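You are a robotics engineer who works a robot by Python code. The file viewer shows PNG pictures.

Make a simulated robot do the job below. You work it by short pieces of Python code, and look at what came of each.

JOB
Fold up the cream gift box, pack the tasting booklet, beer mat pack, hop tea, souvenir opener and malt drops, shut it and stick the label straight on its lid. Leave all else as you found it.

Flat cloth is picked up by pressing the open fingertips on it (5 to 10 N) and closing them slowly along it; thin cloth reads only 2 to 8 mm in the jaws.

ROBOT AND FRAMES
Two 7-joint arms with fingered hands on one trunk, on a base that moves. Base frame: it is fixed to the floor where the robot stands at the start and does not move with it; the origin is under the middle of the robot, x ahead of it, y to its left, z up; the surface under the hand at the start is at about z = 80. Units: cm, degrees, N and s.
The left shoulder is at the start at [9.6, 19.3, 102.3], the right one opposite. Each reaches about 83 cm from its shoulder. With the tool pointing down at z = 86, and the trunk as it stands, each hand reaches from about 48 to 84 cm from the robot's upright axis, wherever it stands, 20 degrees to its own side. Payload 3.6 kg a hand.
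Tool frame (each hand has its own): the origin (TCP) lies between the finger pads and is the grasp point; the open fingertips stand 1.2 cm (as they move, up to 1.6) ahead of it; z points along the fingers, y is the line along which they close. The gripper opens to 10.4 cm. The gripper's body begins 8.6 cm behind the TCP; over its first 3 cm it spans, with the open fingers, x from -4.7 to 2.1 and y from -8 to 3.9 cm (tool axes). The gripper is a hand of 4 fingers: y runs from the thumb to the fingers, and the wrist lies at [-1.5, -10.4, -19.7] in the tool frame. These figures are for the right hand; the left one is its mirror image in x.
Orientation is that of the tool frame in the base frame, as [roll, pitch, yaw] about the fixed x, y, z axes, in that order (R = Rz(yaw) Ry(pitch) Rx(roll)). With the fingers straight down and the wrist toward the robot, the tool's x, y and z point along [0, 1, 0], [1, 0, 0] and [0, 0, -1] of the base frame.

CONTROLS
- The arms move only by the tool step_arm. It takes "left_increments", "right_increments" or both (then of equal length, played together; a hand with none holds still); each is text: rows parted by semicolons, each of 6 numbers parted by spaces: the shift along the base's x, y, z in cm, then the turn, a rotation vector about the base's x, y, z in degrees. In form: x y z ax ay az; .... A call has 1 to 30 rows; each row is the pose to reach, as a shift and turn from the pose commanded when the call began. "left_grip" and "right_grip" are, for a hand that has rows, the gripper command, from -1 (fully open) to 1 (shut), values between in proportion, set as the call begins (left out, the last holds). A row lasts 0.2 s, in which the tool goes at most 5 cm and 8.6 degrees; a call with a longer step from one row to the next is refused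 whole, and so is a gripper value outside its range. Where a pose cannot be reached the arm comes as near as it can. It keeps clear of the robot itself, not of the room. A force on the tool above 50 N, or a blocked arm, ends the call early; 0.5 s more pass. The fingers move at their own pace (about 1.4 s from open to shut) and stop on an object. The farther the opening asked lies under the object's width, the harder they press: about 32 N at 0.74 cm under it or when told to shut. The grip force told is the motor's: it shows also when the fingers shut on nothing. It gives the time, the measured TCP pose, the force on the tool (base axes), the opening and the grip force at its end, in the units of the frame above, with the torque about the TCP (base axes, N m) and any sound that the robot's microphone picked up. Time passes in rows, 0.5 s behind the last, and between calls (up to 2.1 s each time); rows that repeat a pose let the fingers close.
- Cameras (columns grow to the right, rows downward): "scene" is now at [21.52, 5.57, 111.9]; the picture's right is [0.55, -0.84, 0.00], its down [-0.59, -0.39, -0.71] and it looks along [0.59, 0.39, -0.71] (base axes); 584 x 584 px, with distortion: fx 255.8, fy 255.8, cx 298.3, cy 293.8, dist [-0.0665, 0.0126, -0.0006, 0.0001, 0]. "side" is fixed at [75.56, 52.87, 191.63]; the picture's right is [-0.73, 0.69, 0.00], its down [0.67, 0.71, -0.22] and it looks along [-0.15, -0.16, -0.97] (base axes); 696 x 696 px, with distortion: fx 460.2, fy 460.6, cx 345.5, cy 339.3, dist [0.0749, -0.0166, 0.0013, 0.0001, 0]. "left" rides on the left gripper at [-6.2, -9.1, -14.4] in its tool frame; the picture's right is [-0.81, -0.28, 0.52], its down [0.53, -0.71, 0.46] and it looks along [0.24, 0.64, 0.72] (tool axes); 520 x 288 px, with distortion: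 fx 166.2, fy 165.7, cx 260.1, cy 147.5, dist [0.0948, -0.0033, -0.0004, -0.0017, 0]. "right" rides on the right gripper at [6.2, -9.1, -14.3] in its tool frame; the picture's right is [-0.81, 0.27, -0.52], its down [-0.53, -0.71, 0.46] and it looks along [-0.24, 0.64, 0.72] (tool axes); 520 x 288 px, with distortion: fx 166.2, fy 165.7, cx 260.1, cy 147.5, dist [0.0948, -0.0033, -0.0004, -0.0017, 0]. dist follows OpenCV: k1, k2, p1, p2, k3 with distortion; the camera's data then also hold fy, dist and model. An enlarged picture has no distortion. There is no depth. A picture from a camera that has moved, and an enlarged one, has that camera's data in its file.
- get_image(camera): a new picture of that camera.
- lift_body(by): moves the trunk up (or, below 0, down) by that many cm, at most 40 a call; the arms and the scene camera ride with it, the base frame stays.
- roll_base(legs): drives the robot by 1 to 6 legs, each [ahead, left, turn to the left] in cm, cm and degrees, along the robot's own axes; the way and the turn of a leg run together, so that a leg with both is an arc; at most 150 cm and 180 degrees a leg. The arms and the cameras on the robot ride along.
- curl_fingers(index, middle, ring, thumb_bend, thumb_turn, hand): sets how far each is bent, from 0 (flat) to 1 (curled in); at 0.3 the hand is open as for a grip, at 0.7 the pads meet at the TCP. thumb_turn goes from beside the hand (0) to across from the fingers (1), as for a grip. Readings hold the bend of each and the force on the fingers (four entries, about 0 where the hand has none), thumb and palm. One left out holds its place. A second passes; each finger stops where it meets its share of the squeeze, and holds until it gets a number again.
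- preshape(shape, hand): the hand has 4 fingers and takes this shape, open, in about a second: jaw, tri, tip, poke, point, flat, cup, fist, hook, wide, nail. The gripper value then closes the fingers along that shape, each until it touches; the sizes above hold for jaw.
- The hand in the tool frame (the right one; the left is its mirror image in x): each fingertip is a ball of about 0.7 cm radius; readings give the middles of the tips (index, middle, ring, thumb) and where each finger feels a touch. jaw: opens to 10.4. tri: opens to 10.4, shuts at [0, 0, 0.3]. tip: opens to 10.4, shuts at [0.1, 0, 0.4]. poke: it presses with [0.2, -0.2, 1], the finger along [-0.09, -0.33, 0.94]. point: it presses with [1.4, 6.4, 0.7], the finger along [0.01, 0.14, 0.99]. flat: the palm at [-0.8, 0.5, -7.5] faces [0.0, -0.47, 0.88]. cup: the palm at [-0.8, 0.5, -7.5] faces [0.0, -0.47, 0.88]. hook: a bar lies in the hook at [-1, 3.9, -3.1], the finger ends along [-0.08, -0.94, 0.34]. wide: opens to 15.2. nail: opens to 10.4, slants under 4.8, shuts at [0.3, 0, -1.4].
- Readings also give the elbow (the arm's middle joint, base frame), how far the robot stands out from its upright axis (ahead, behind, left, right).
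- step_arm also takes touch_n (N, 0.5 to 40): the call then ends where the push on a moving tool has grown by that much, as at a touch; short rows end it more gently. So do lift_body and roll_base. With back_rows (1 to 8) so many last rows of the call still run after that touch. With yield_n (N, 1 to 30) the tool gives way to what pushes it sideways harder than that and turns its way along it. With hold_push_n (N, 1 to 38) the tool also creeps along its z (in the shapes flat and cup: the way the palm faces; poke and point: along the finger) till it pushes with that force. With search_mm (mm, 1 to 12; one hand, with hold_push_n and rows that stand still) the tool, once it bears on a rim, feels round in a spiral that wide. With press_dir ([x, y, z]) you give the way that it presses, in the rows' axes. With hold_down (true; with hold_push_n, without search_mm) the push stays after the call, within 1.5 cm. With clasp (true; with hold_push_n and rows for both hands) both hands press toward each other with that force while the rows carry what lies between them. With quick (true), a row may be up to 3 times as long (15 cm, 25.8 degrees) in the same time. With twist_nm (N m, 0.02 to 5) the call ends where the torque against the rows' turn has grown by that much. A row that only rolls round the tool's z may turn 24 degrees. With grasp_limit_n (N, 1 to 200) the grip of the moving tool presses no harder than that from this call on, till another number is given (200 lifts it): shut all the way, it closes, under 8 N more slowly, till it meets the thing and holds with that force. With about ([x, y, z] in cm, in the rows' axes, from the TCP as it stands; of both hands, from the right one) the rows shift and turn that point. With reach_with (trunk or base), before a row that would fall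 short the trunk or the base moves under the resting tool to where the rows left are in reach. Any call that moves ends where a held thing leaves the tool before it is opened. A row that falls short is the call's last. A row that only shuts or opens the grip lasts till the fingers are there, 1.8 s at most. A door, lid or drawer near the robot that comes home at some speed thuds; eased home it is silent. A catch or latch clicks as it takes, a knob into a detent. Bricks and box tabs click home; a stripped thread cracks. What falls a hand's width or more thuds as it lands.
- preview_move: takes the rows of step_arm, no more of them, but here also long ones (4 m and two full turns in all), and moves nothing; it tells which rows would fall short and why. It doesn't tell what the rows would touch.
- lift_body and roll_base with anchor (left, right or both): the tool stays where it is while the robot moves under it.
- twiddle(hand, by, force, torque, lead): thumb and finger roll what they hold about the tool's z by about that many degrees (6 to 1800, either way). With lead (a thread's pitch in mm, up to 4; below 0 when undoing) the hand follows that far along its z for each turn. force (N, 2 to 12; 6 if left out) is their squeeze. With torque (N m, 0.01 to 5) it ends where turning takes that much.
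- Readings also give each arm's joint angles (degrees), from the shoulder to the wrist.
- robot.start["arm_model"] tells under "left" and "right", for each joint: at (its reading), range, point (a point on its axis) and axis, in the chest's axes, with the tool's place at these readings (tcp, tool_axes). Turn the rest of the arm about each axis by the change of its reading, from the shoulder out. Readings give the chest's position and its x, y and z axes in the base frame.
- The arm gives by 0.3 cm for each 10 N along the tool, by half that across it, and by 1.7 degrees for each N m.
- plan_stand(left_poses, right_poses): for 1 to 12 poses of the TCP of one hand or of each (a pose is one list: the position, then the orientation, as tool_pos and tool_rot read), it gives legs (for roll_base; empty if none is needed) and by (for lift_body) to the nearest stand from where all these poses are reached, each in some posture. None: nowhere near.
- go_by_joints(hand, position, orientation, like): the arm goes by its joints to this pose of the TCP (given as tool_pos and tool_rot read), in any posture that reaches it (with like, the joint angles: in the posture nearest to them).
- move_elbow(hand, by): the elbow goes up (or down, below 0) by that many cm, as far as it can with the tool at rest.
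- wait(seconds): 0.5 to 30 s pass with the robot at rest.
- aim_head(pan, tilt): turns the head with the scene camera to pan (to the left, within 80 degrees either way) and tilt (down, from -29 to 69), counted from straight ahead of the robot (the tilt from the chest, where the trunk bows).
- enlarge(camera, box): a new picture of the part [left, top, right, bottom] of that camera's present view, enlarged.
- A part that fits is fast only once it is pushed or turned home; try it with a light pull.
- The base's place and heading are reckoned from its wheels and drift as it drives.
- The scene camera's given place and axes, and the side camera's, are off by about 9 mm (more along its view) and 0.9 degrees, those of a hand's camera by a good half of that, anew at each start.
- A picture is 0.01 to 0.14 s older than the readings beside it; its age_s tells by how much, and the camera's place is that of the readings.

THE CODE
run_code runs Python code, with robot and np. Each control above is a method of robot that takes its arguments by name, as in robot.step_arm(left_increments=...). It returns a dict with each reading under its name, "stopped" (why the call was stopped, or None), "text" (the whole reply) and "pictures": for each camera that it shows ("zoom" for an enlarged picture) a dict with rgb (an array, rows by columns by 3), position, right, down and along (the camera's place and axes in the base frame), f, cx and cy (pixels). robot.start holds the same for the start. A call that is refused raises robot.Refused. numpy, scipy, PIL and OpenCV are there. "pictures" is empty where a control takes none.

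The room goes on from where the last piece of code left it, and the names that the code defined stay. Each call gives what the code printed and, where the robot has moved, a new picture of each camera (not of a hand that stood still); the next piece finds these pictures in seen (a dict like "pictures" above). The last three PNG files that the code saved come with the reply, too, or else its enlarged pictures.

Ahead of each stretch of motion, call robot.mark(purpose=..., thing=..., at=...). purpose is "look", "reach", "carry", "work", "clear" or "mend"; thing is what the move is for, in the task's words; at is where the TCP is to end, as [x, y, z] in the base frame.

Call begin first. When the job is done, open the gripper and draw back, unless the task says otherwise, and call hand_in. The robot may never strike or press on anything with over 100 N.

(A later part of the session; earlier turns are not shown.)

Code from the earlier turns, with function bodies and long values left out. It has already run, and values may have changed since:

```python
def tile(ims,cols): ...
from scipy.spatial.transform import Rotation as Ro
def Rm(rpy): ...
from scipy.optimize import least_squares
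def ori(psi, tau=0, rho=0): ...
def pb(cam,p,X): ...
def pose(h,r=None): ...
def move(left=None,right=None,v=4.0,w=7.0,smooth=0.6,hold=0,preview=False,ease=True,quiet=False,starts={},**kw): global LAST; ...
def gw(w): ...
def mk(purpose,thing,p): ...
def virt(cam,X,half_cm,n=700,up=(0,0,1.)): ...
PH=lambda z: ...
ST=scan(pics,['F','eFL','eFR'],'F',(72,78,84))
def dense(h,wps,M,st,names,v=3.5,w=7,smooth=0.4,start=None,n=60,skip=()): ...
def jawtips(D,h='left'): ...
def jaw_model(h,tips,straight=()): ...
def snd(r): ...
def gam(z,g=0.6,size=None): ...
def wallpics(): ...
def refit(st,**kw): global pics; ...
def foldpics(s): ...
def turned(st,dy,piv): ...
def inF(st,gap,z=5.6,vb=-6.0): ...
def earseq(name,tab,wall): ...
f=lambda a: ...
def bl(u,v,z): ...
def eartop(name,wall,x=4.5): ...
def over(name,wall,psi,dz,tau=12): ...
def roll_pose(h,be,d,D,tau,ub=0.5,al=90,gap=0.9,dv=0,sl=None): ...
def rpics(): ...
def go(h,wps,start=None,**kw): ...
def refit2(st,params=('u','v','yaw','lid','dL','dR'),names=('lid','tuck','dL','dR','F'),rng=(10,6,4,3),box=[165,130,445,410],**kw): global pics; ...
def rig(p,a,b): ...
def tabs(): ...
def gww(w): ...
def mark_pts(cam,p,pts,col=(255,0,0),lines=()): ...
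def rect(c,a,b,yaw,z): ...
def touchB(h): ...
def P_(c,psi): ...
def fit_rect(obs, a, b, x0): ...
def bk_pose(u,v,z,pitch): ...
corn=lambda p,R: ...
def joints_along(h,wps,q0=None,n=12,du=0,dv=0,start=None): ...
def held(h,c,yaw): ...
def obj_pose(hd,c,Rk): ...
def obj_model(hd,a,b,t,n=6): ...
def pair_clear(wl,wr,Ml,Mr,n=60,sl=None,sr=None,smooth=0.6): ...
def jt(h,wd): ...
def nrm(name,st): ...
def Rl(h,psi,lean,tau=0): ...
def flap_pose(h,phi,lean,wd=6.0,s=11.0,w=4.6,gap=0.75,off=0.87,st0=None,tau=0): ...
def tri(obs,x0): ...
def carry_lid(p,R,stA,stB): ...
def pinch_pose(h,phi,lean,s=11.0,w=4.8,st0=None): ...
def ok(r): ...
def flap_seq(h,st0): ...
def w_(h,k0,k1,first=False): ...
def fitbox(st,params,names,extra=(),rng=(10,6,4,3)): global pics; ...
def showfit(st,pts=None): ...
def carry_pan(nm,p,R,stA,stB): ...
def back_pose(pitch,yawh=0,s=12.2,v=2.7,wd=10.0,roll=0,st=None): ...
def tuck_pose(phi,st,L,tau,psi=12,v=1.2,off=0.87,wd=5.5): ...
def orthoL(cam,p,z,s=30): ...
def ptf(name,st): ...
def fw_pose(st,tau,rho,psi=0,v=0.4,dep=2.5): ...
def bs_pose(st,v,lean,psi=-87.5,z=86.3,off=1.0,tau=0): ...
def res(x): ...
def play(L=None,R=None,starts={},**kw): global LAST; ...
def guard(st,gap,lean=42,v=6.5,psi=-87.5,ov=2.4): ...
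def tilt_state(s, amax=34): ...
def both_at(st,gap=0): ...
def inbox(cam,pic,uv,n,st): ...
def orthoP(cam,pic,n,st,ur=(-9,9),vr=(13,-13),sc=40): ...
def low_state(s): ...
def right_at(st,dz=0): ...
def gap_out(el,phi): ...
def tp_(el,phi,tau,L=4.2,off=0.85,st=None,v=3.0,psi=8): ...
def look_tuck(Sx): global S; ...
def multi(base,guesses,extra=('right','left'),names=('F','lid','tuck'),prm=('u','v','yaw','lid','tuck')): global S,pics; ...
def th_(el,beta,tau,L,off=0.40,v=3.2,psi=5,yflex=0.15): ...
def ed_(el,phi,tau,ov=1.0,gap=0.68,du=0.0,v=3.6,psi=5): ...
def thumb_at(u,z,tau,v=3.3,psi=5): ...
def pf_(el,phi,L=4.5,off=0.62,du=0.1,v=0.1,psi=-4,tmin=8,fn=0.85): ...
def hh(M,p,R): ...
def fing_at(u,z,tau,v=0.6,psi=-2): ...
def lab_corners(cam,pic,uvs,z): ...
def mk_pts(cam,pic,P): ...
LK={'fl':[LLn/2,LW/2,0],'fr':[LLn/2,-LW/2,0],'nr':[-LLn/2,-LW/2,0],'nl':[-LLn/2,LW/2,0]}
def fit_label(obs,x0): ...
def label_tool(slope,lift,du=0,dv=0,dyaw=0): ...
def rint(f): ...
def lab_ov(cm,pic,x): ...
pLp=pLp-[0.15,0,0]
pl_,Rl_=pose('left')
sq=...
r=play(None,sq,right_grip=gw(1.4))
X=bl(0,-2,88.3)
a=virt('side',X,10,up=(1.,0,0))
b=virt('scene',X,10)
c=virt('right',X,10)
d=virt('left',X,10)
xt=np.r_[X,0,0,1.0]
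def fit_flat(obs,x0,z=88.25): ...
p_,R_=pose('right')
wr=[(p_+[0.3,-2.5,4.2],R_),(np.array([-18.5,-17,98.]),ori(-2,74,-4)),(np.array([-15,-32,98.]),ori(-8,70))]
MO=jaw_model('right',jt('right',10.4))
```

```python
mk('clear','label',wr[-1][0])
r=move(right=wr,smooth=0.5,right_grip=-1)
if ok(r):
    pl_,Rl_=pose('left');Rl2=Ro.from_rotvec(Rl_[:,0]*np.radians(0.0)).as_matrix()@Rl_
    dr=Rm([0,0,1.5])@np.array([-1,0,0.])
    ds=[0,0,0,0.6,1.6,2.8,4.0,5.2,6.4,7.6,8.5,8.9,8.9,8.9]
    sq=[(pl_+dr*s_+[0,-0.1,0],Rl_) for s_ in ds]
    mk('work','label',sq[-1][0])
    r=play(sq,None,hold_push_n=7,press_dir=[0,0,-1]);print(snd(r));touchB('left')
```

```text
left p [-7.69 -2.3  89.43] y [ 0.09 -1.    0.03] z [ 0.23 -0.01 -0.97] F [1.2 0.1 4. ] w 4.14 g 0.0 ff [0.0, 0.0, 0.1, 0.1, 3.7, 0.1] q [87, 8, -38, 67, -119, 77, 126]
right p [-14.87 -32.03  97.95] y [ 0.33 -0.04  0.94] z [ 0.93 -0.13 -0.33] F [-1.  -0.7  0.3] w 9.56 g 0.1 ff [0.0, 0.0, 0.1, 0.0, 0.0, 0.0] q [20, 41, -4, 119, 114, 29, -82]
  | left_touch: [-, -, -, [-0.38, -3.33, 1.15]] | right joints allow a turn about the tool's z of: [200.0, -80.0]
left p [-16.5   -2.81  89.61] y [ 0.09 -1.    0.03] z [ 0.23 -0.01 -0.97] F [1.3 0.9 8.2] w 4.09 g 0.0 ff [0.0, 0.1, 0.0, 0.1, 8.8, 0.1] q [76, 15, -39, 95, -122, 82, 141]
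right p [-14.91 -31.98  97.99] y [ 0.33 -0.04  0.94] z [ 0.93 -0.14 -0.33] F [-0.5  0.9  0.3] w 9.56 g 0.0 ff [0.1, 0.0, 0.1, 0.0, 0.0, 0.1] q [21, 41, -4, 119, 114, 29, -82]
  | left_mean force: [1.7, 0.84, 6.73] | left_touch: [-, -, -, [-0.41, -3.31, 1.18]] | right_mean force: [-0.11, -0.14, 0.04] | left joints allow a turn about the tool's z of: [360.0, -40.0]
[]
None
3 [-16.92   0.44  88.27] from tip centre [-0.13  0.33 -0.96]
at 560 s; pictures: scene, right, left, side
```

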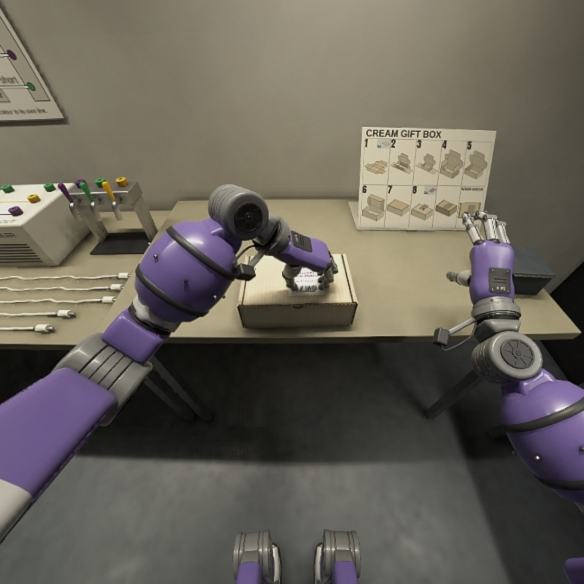

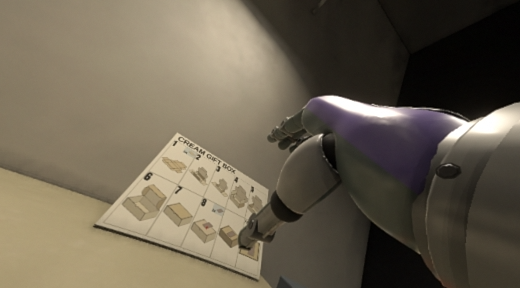

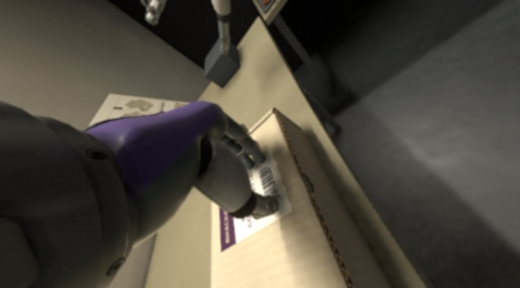

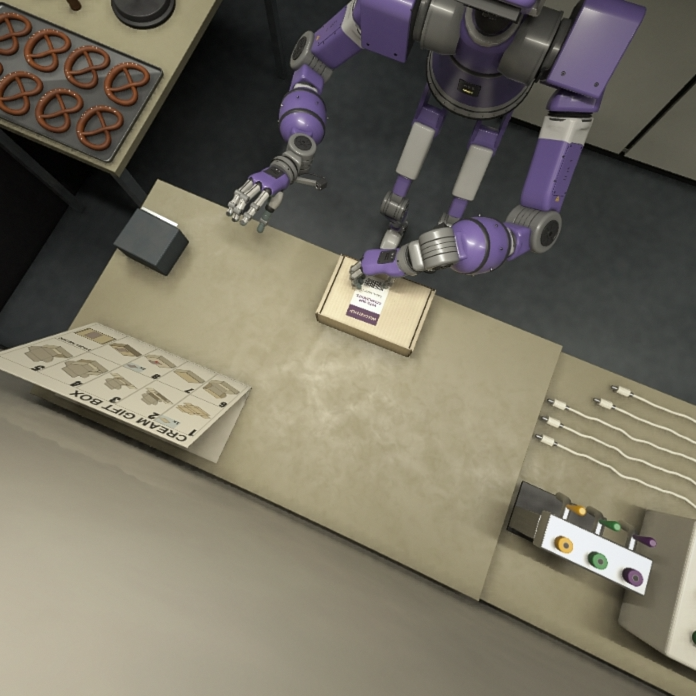

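```python
pl_,Rl_=pose('left');Rl2=Rm([4.0,0,0])@Rl_
way=[(0,0,0),(0.6,0.15,0),(1.8,0.3,0),(3.2,0.35,0),(4.6,0.4,0),(6.0,0.45,0),(7.4,0.5,0),(8.4,0.55,0),(8.4,1.2,0),(7.6,2.2,0),(6.4,3.0,0),(5.2,3.4,0),(4.4,3.5,0),(4.4,3.5,0),(4.4,3.5,0)]
sq=[(pl_+np.array(w_,float),Rl2) for w_ in way]
mk('work','label',sq[-1][0])
r=play(sq,None,hold_push_n=8,press_dir=[0,0,-1]);print(snd(r));touchB('left')
pl_,Rl_=pose('left')
wl=[(pl_+[0,0.3,3.5],Rl_,2.5),(np.array([-12,14,98.]),Rm([0,-25,0])@ori(-87,0)),(np.array([-13,26,101.]),Rm([0,-35,0])@ori(-87,0))]
pv=move(left=wl,preview=True,smooth=0.5)
```

```text
left p [-12.09   0.57  89.57] y [ 0.1  -1.   -0.02] z [ 0.23  0.04 -0.97] F [ 2.3 -0.4 10.3] w 4.09 g 0.0 ff [10.2, 0.1, 0.0, 0.0, 0.1, 0.0] q [81, 15, -39, 84, -120, 82, 134]
right p [-14.9  -31.99  97.97] y [ 0.33 -0.04  0.94] z [ 0.93 -0.14 -0.33] F [ 0.1 -0.3 -0.4] w 9.56 g 0.1 ff [0.1, 0.0, 0.0, 0.0, 0.0, 0.0] q [21, 41, -4, 119, 114, 29, -82]
  | left_mean force: [2.25, 0.43, 8.27] | left_touch: [[-1.04, 2.64, 1.25], -, -, -] | right_mean force: [0.17, -0.15, -0.02] | left joints allow a turn about the tool's z of: [80.0, -40.0]
[]
None
0 [-12.54  -2.1   88.05] from tip centre [-0.18 -0.18 -0.95]
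9 rows: every row is in reach
left fingertips at the last pose, as now bent (base frame): [[36.3, 56.9, 99.9], [37.8, 57.2, 100.9], [38.8, 57.7, 102.2], [34.3, 61.9, 100.2]]
at 564 s; pictures: scene, left, side
```

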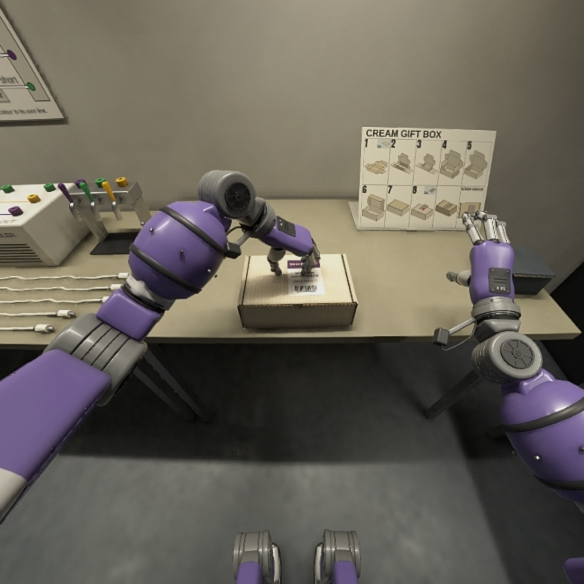

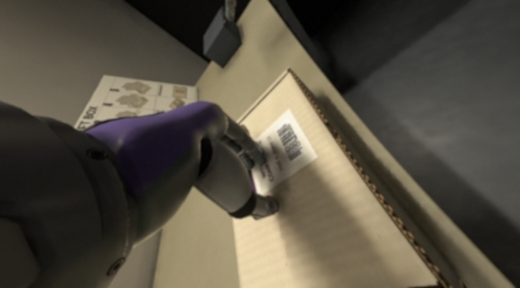

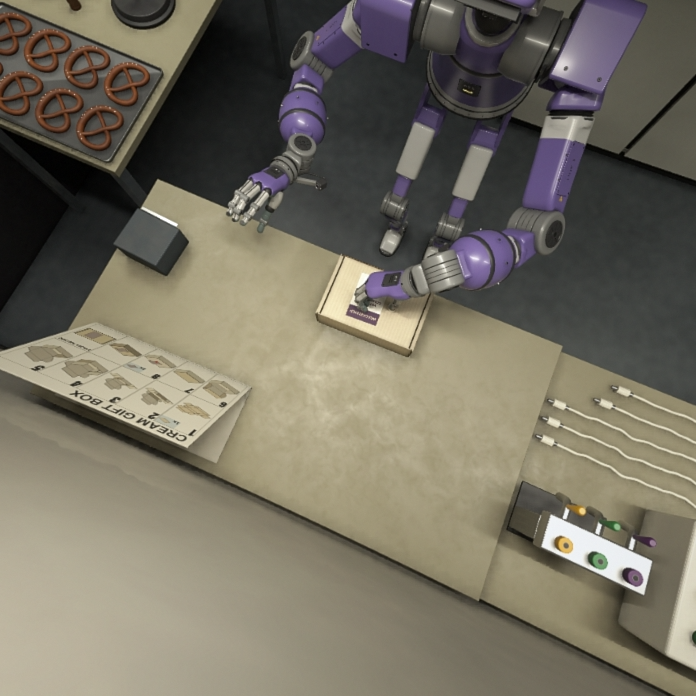

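```python
mk('clear','label',wl[-1][0])
r=move(left=wl,smooth=0.5,left_grip=gww(10.5));print(ok(r),snd(r))
X=bl(0,0,87.5)
a=virt('side',X,15,up=(1.,0,0));b=virt('scene',X,15);d=virt('left',X,15);c=virt('right',X,15)
tile([a['rgb'],b['rgb'],d['rgb'],c['rgb']],2).save('a1.png')
```

```text
left p [-13.01  25.93 100.64] y [ 0.04 -1.    0.02] z [ 0.57  0.01 -0.82] F [-0.2 -0.2 -0.3] w 10.36 g 0.1 ff [0.0, 0.0, 0.0, 0.0, 0.1, 0.1] q [71, 47, -12, 99, -98, 84, 107]
right p [-14.85 -32.04  97.96] y [ 0.33 -0.04  0.94] z [ 0.93 -0.14 -0.33] F [-0.2 -0.8 -0.4] w 9.56 g 0.0 ff [0.0, 0.0, 0.0, 0.0, 0.1, 0.0] q [21, 41, -4, 119, 114, 29, -82]
  | left joints allow a turn about the tool's z of: [240.0, -80.0]
[]
True None
at 567 s; pictures: scene, left, side, a1.png
```

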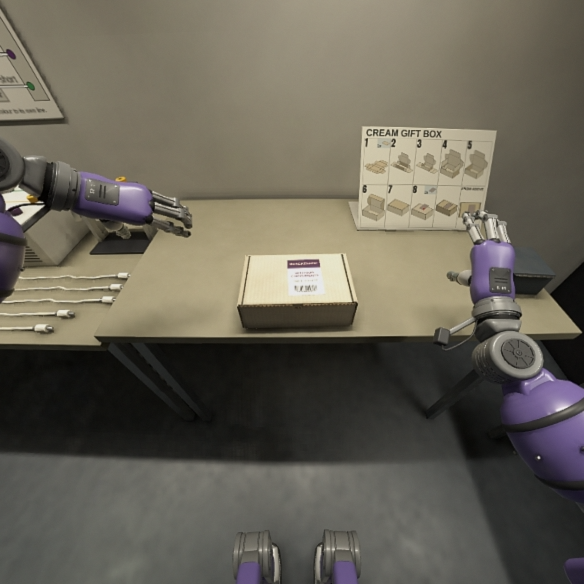

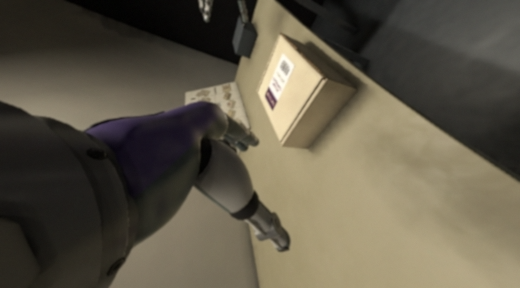

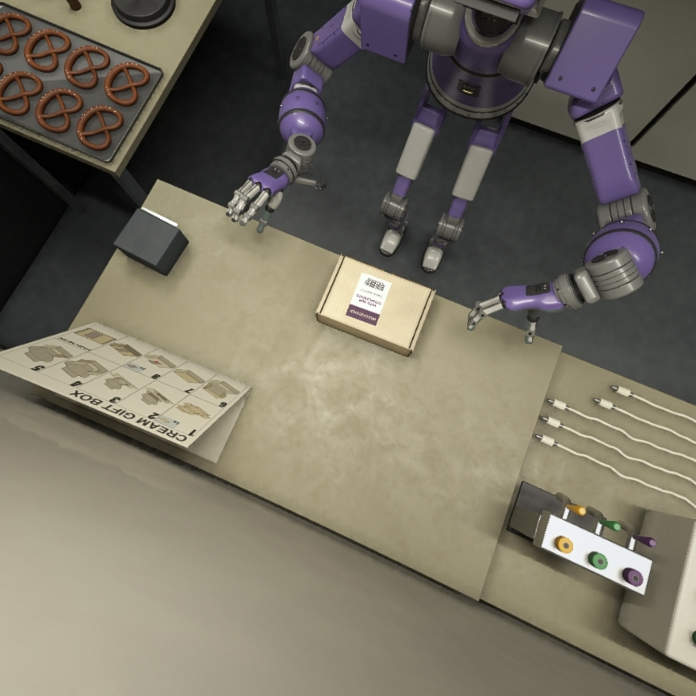

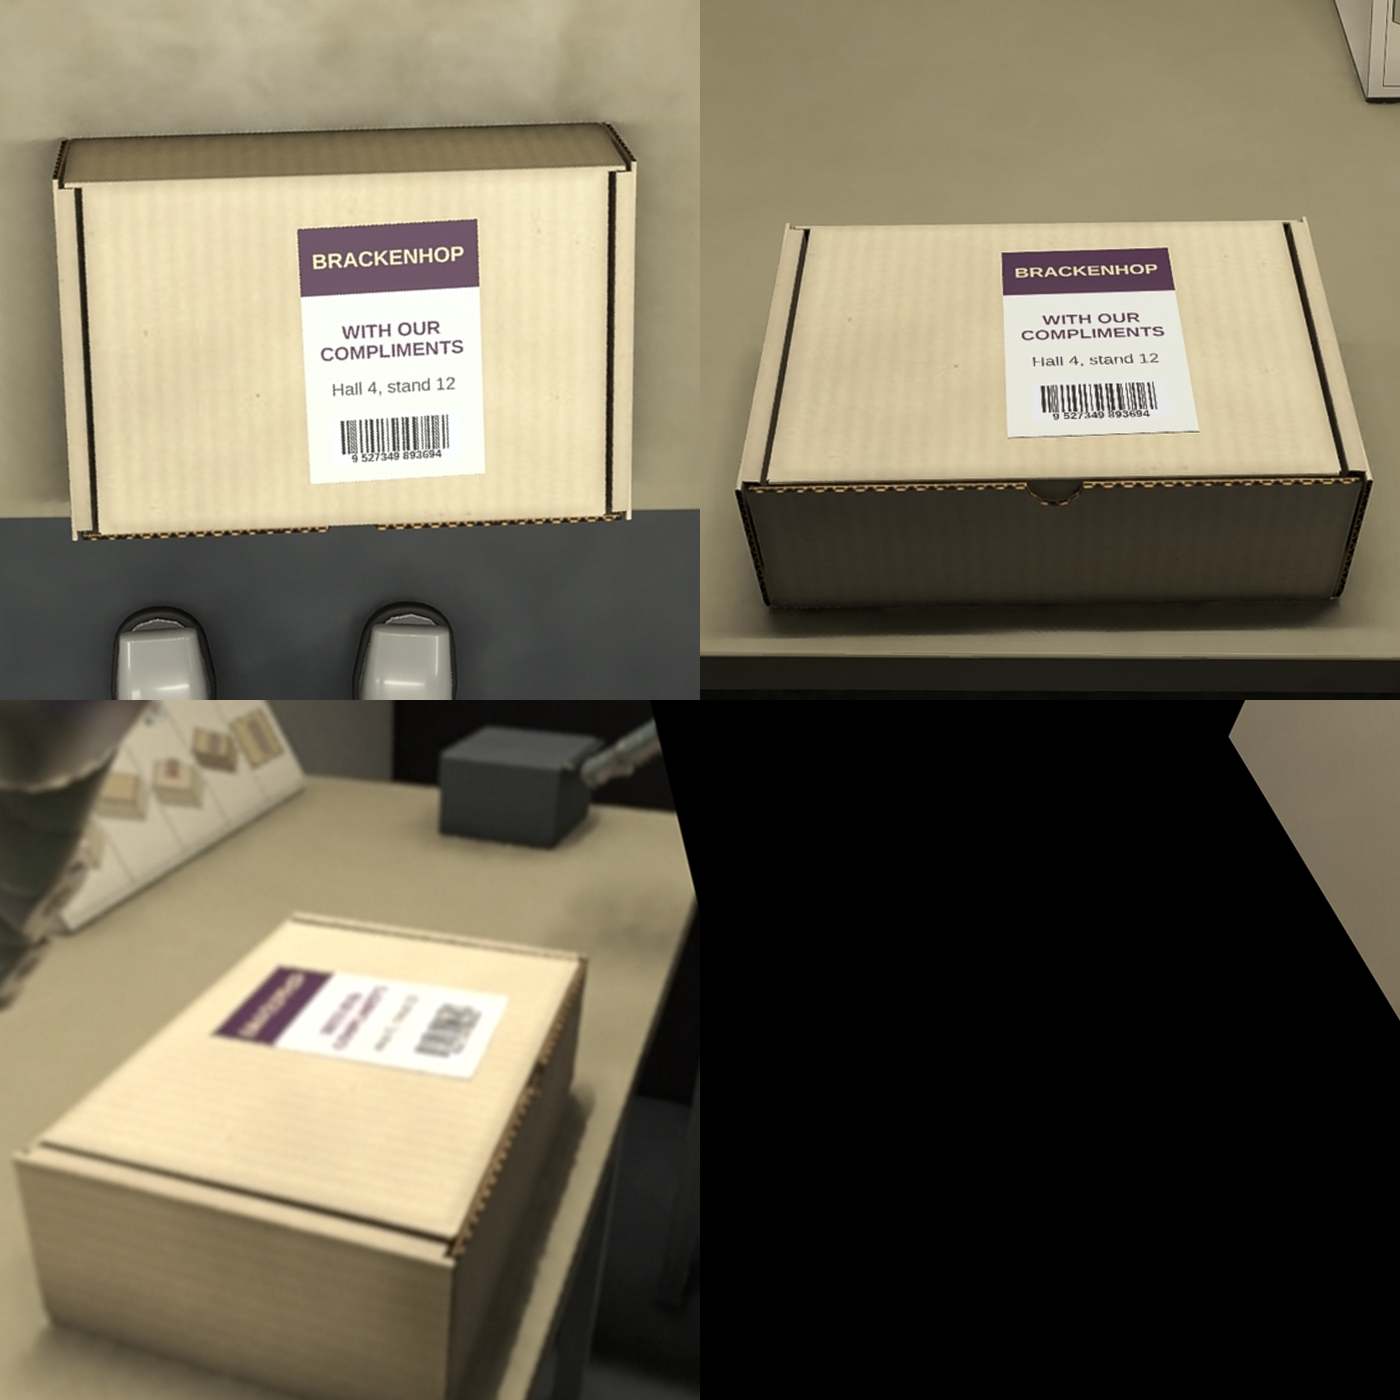

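```python
x=fit_flat([('side',a,'fl',(297.5,229.5)),('side',a,'fr',(477,219)),('side',a,'nr',(484.5,473.5)),('side',a,'nl',(310.5,484))],[-12.6,-2.4,1])
Q=lab_corners('side',a,[(53,180),(636,162),(631.5,519),(73,541)],88.25);yw=np.mean([np.degrees(np.arctan2(*((Q[i]-Q[j])[[1,0]])))-o for i,j,o in((0,3,0),(1,2,0),(0,1,90),(3,2,90))])
print('box',np.round(Q.mean(0),2),round(yw,2),'label in box frame',np.round(Rm([0,0,-yw])@(np.r_[x[:2],88.25]-Q.mean(0)),2),'skew',round(x[2]-yw,2))
for k,v in {'lid front left':((99,533),(68,481)),'lid front right':((606,513),(642,472)),'lid back right':((609,172),(582,223))}.items(): print(k,np.round(tri([('side',a,np.array(v[0])),('scene',b,np.array(v[1]))],X)[0],2))
s0=robot.start['pictures']['side']['rgb'];s1=robot.get_image(camera='side')['pictures']['side']['rgb']
df=np.clip(np.abs(s0.astype(int)-s1.astype(int))*3,0,255).astype(np.uint8)
tile([s0,s1,df],2).save('a1.png')
```

```text
[-12.58  -2.2    2.5 ] [-0.7 -0.1  0.7  0.1  0.6 -0.1 -0.6  0.2]
box [-12.58  -0.38  88.25] 1.11 label in box frame [-0.03 -1.82  0.  ] skew 1.38
lid front left [-20.5   10.46  88.23]
lid front right [-20.1  -11.63  88.18]
lid back right [ -4.79 -11.3   88.09]
at 569 s; pictures: a1.png
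```

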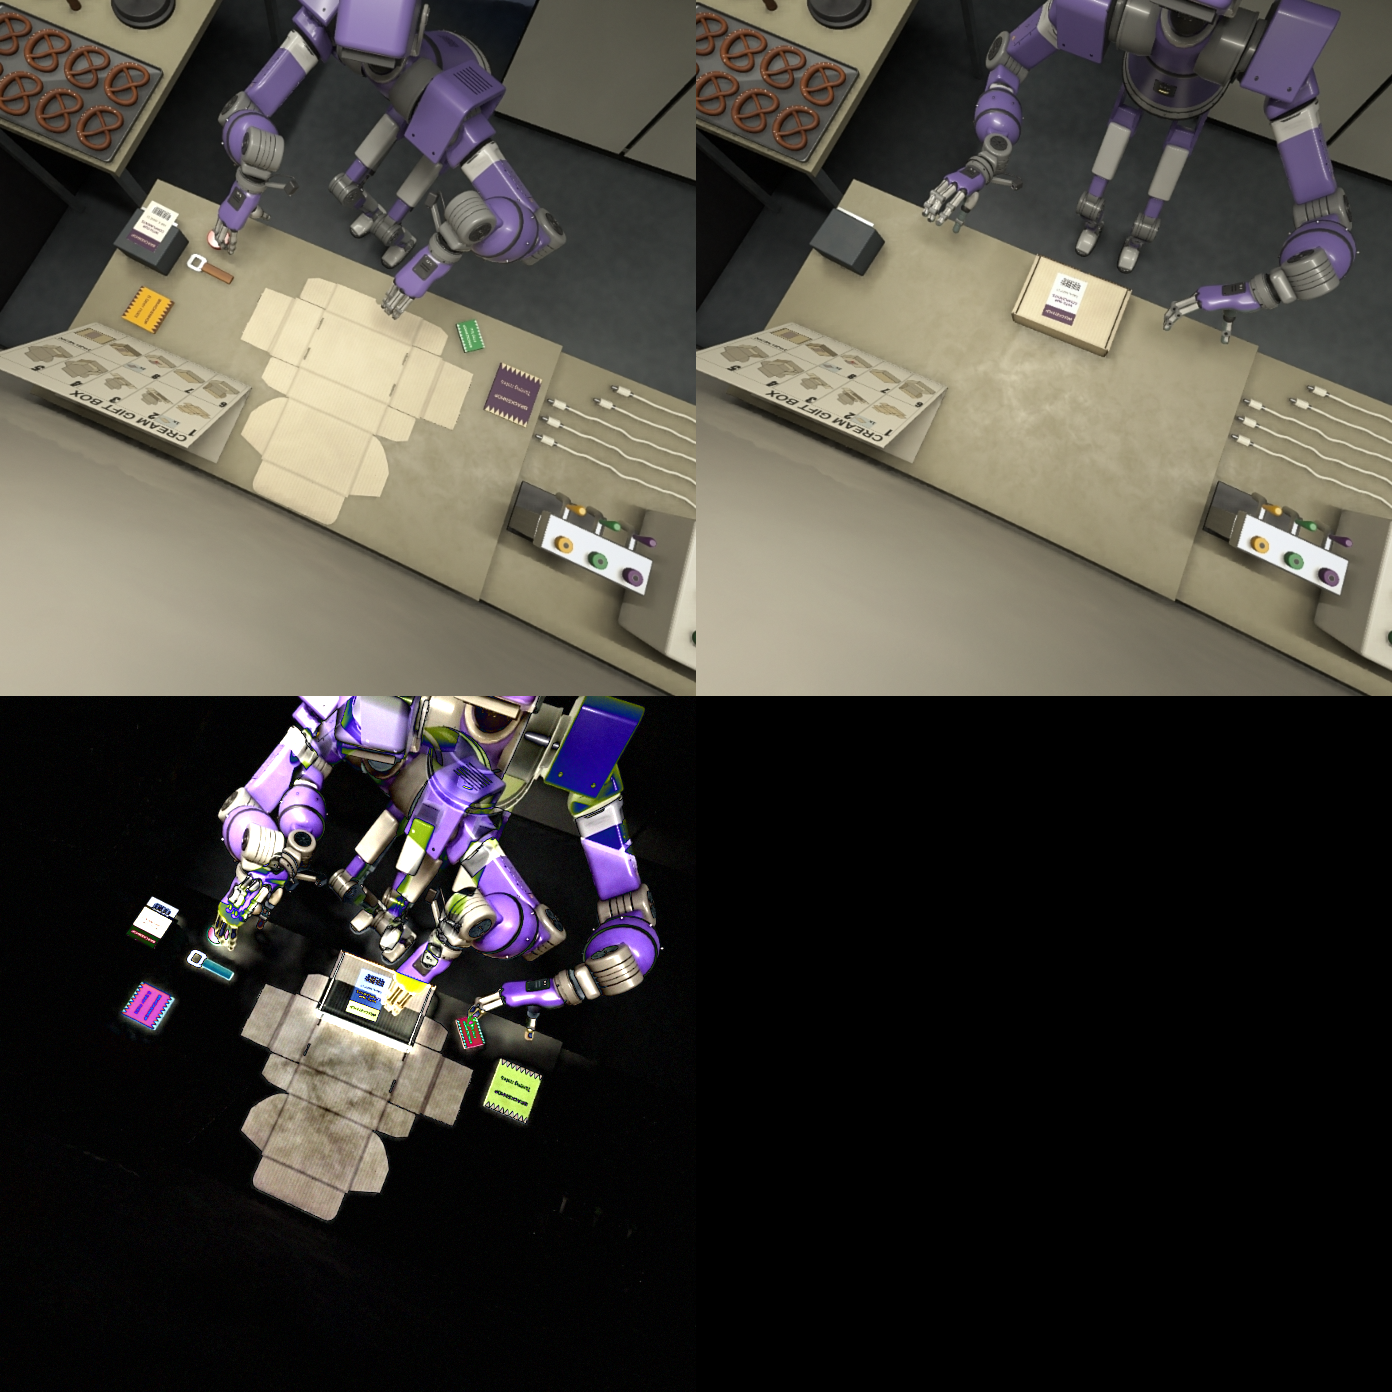

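Request:
hand_in()

```text
Handed in.
```

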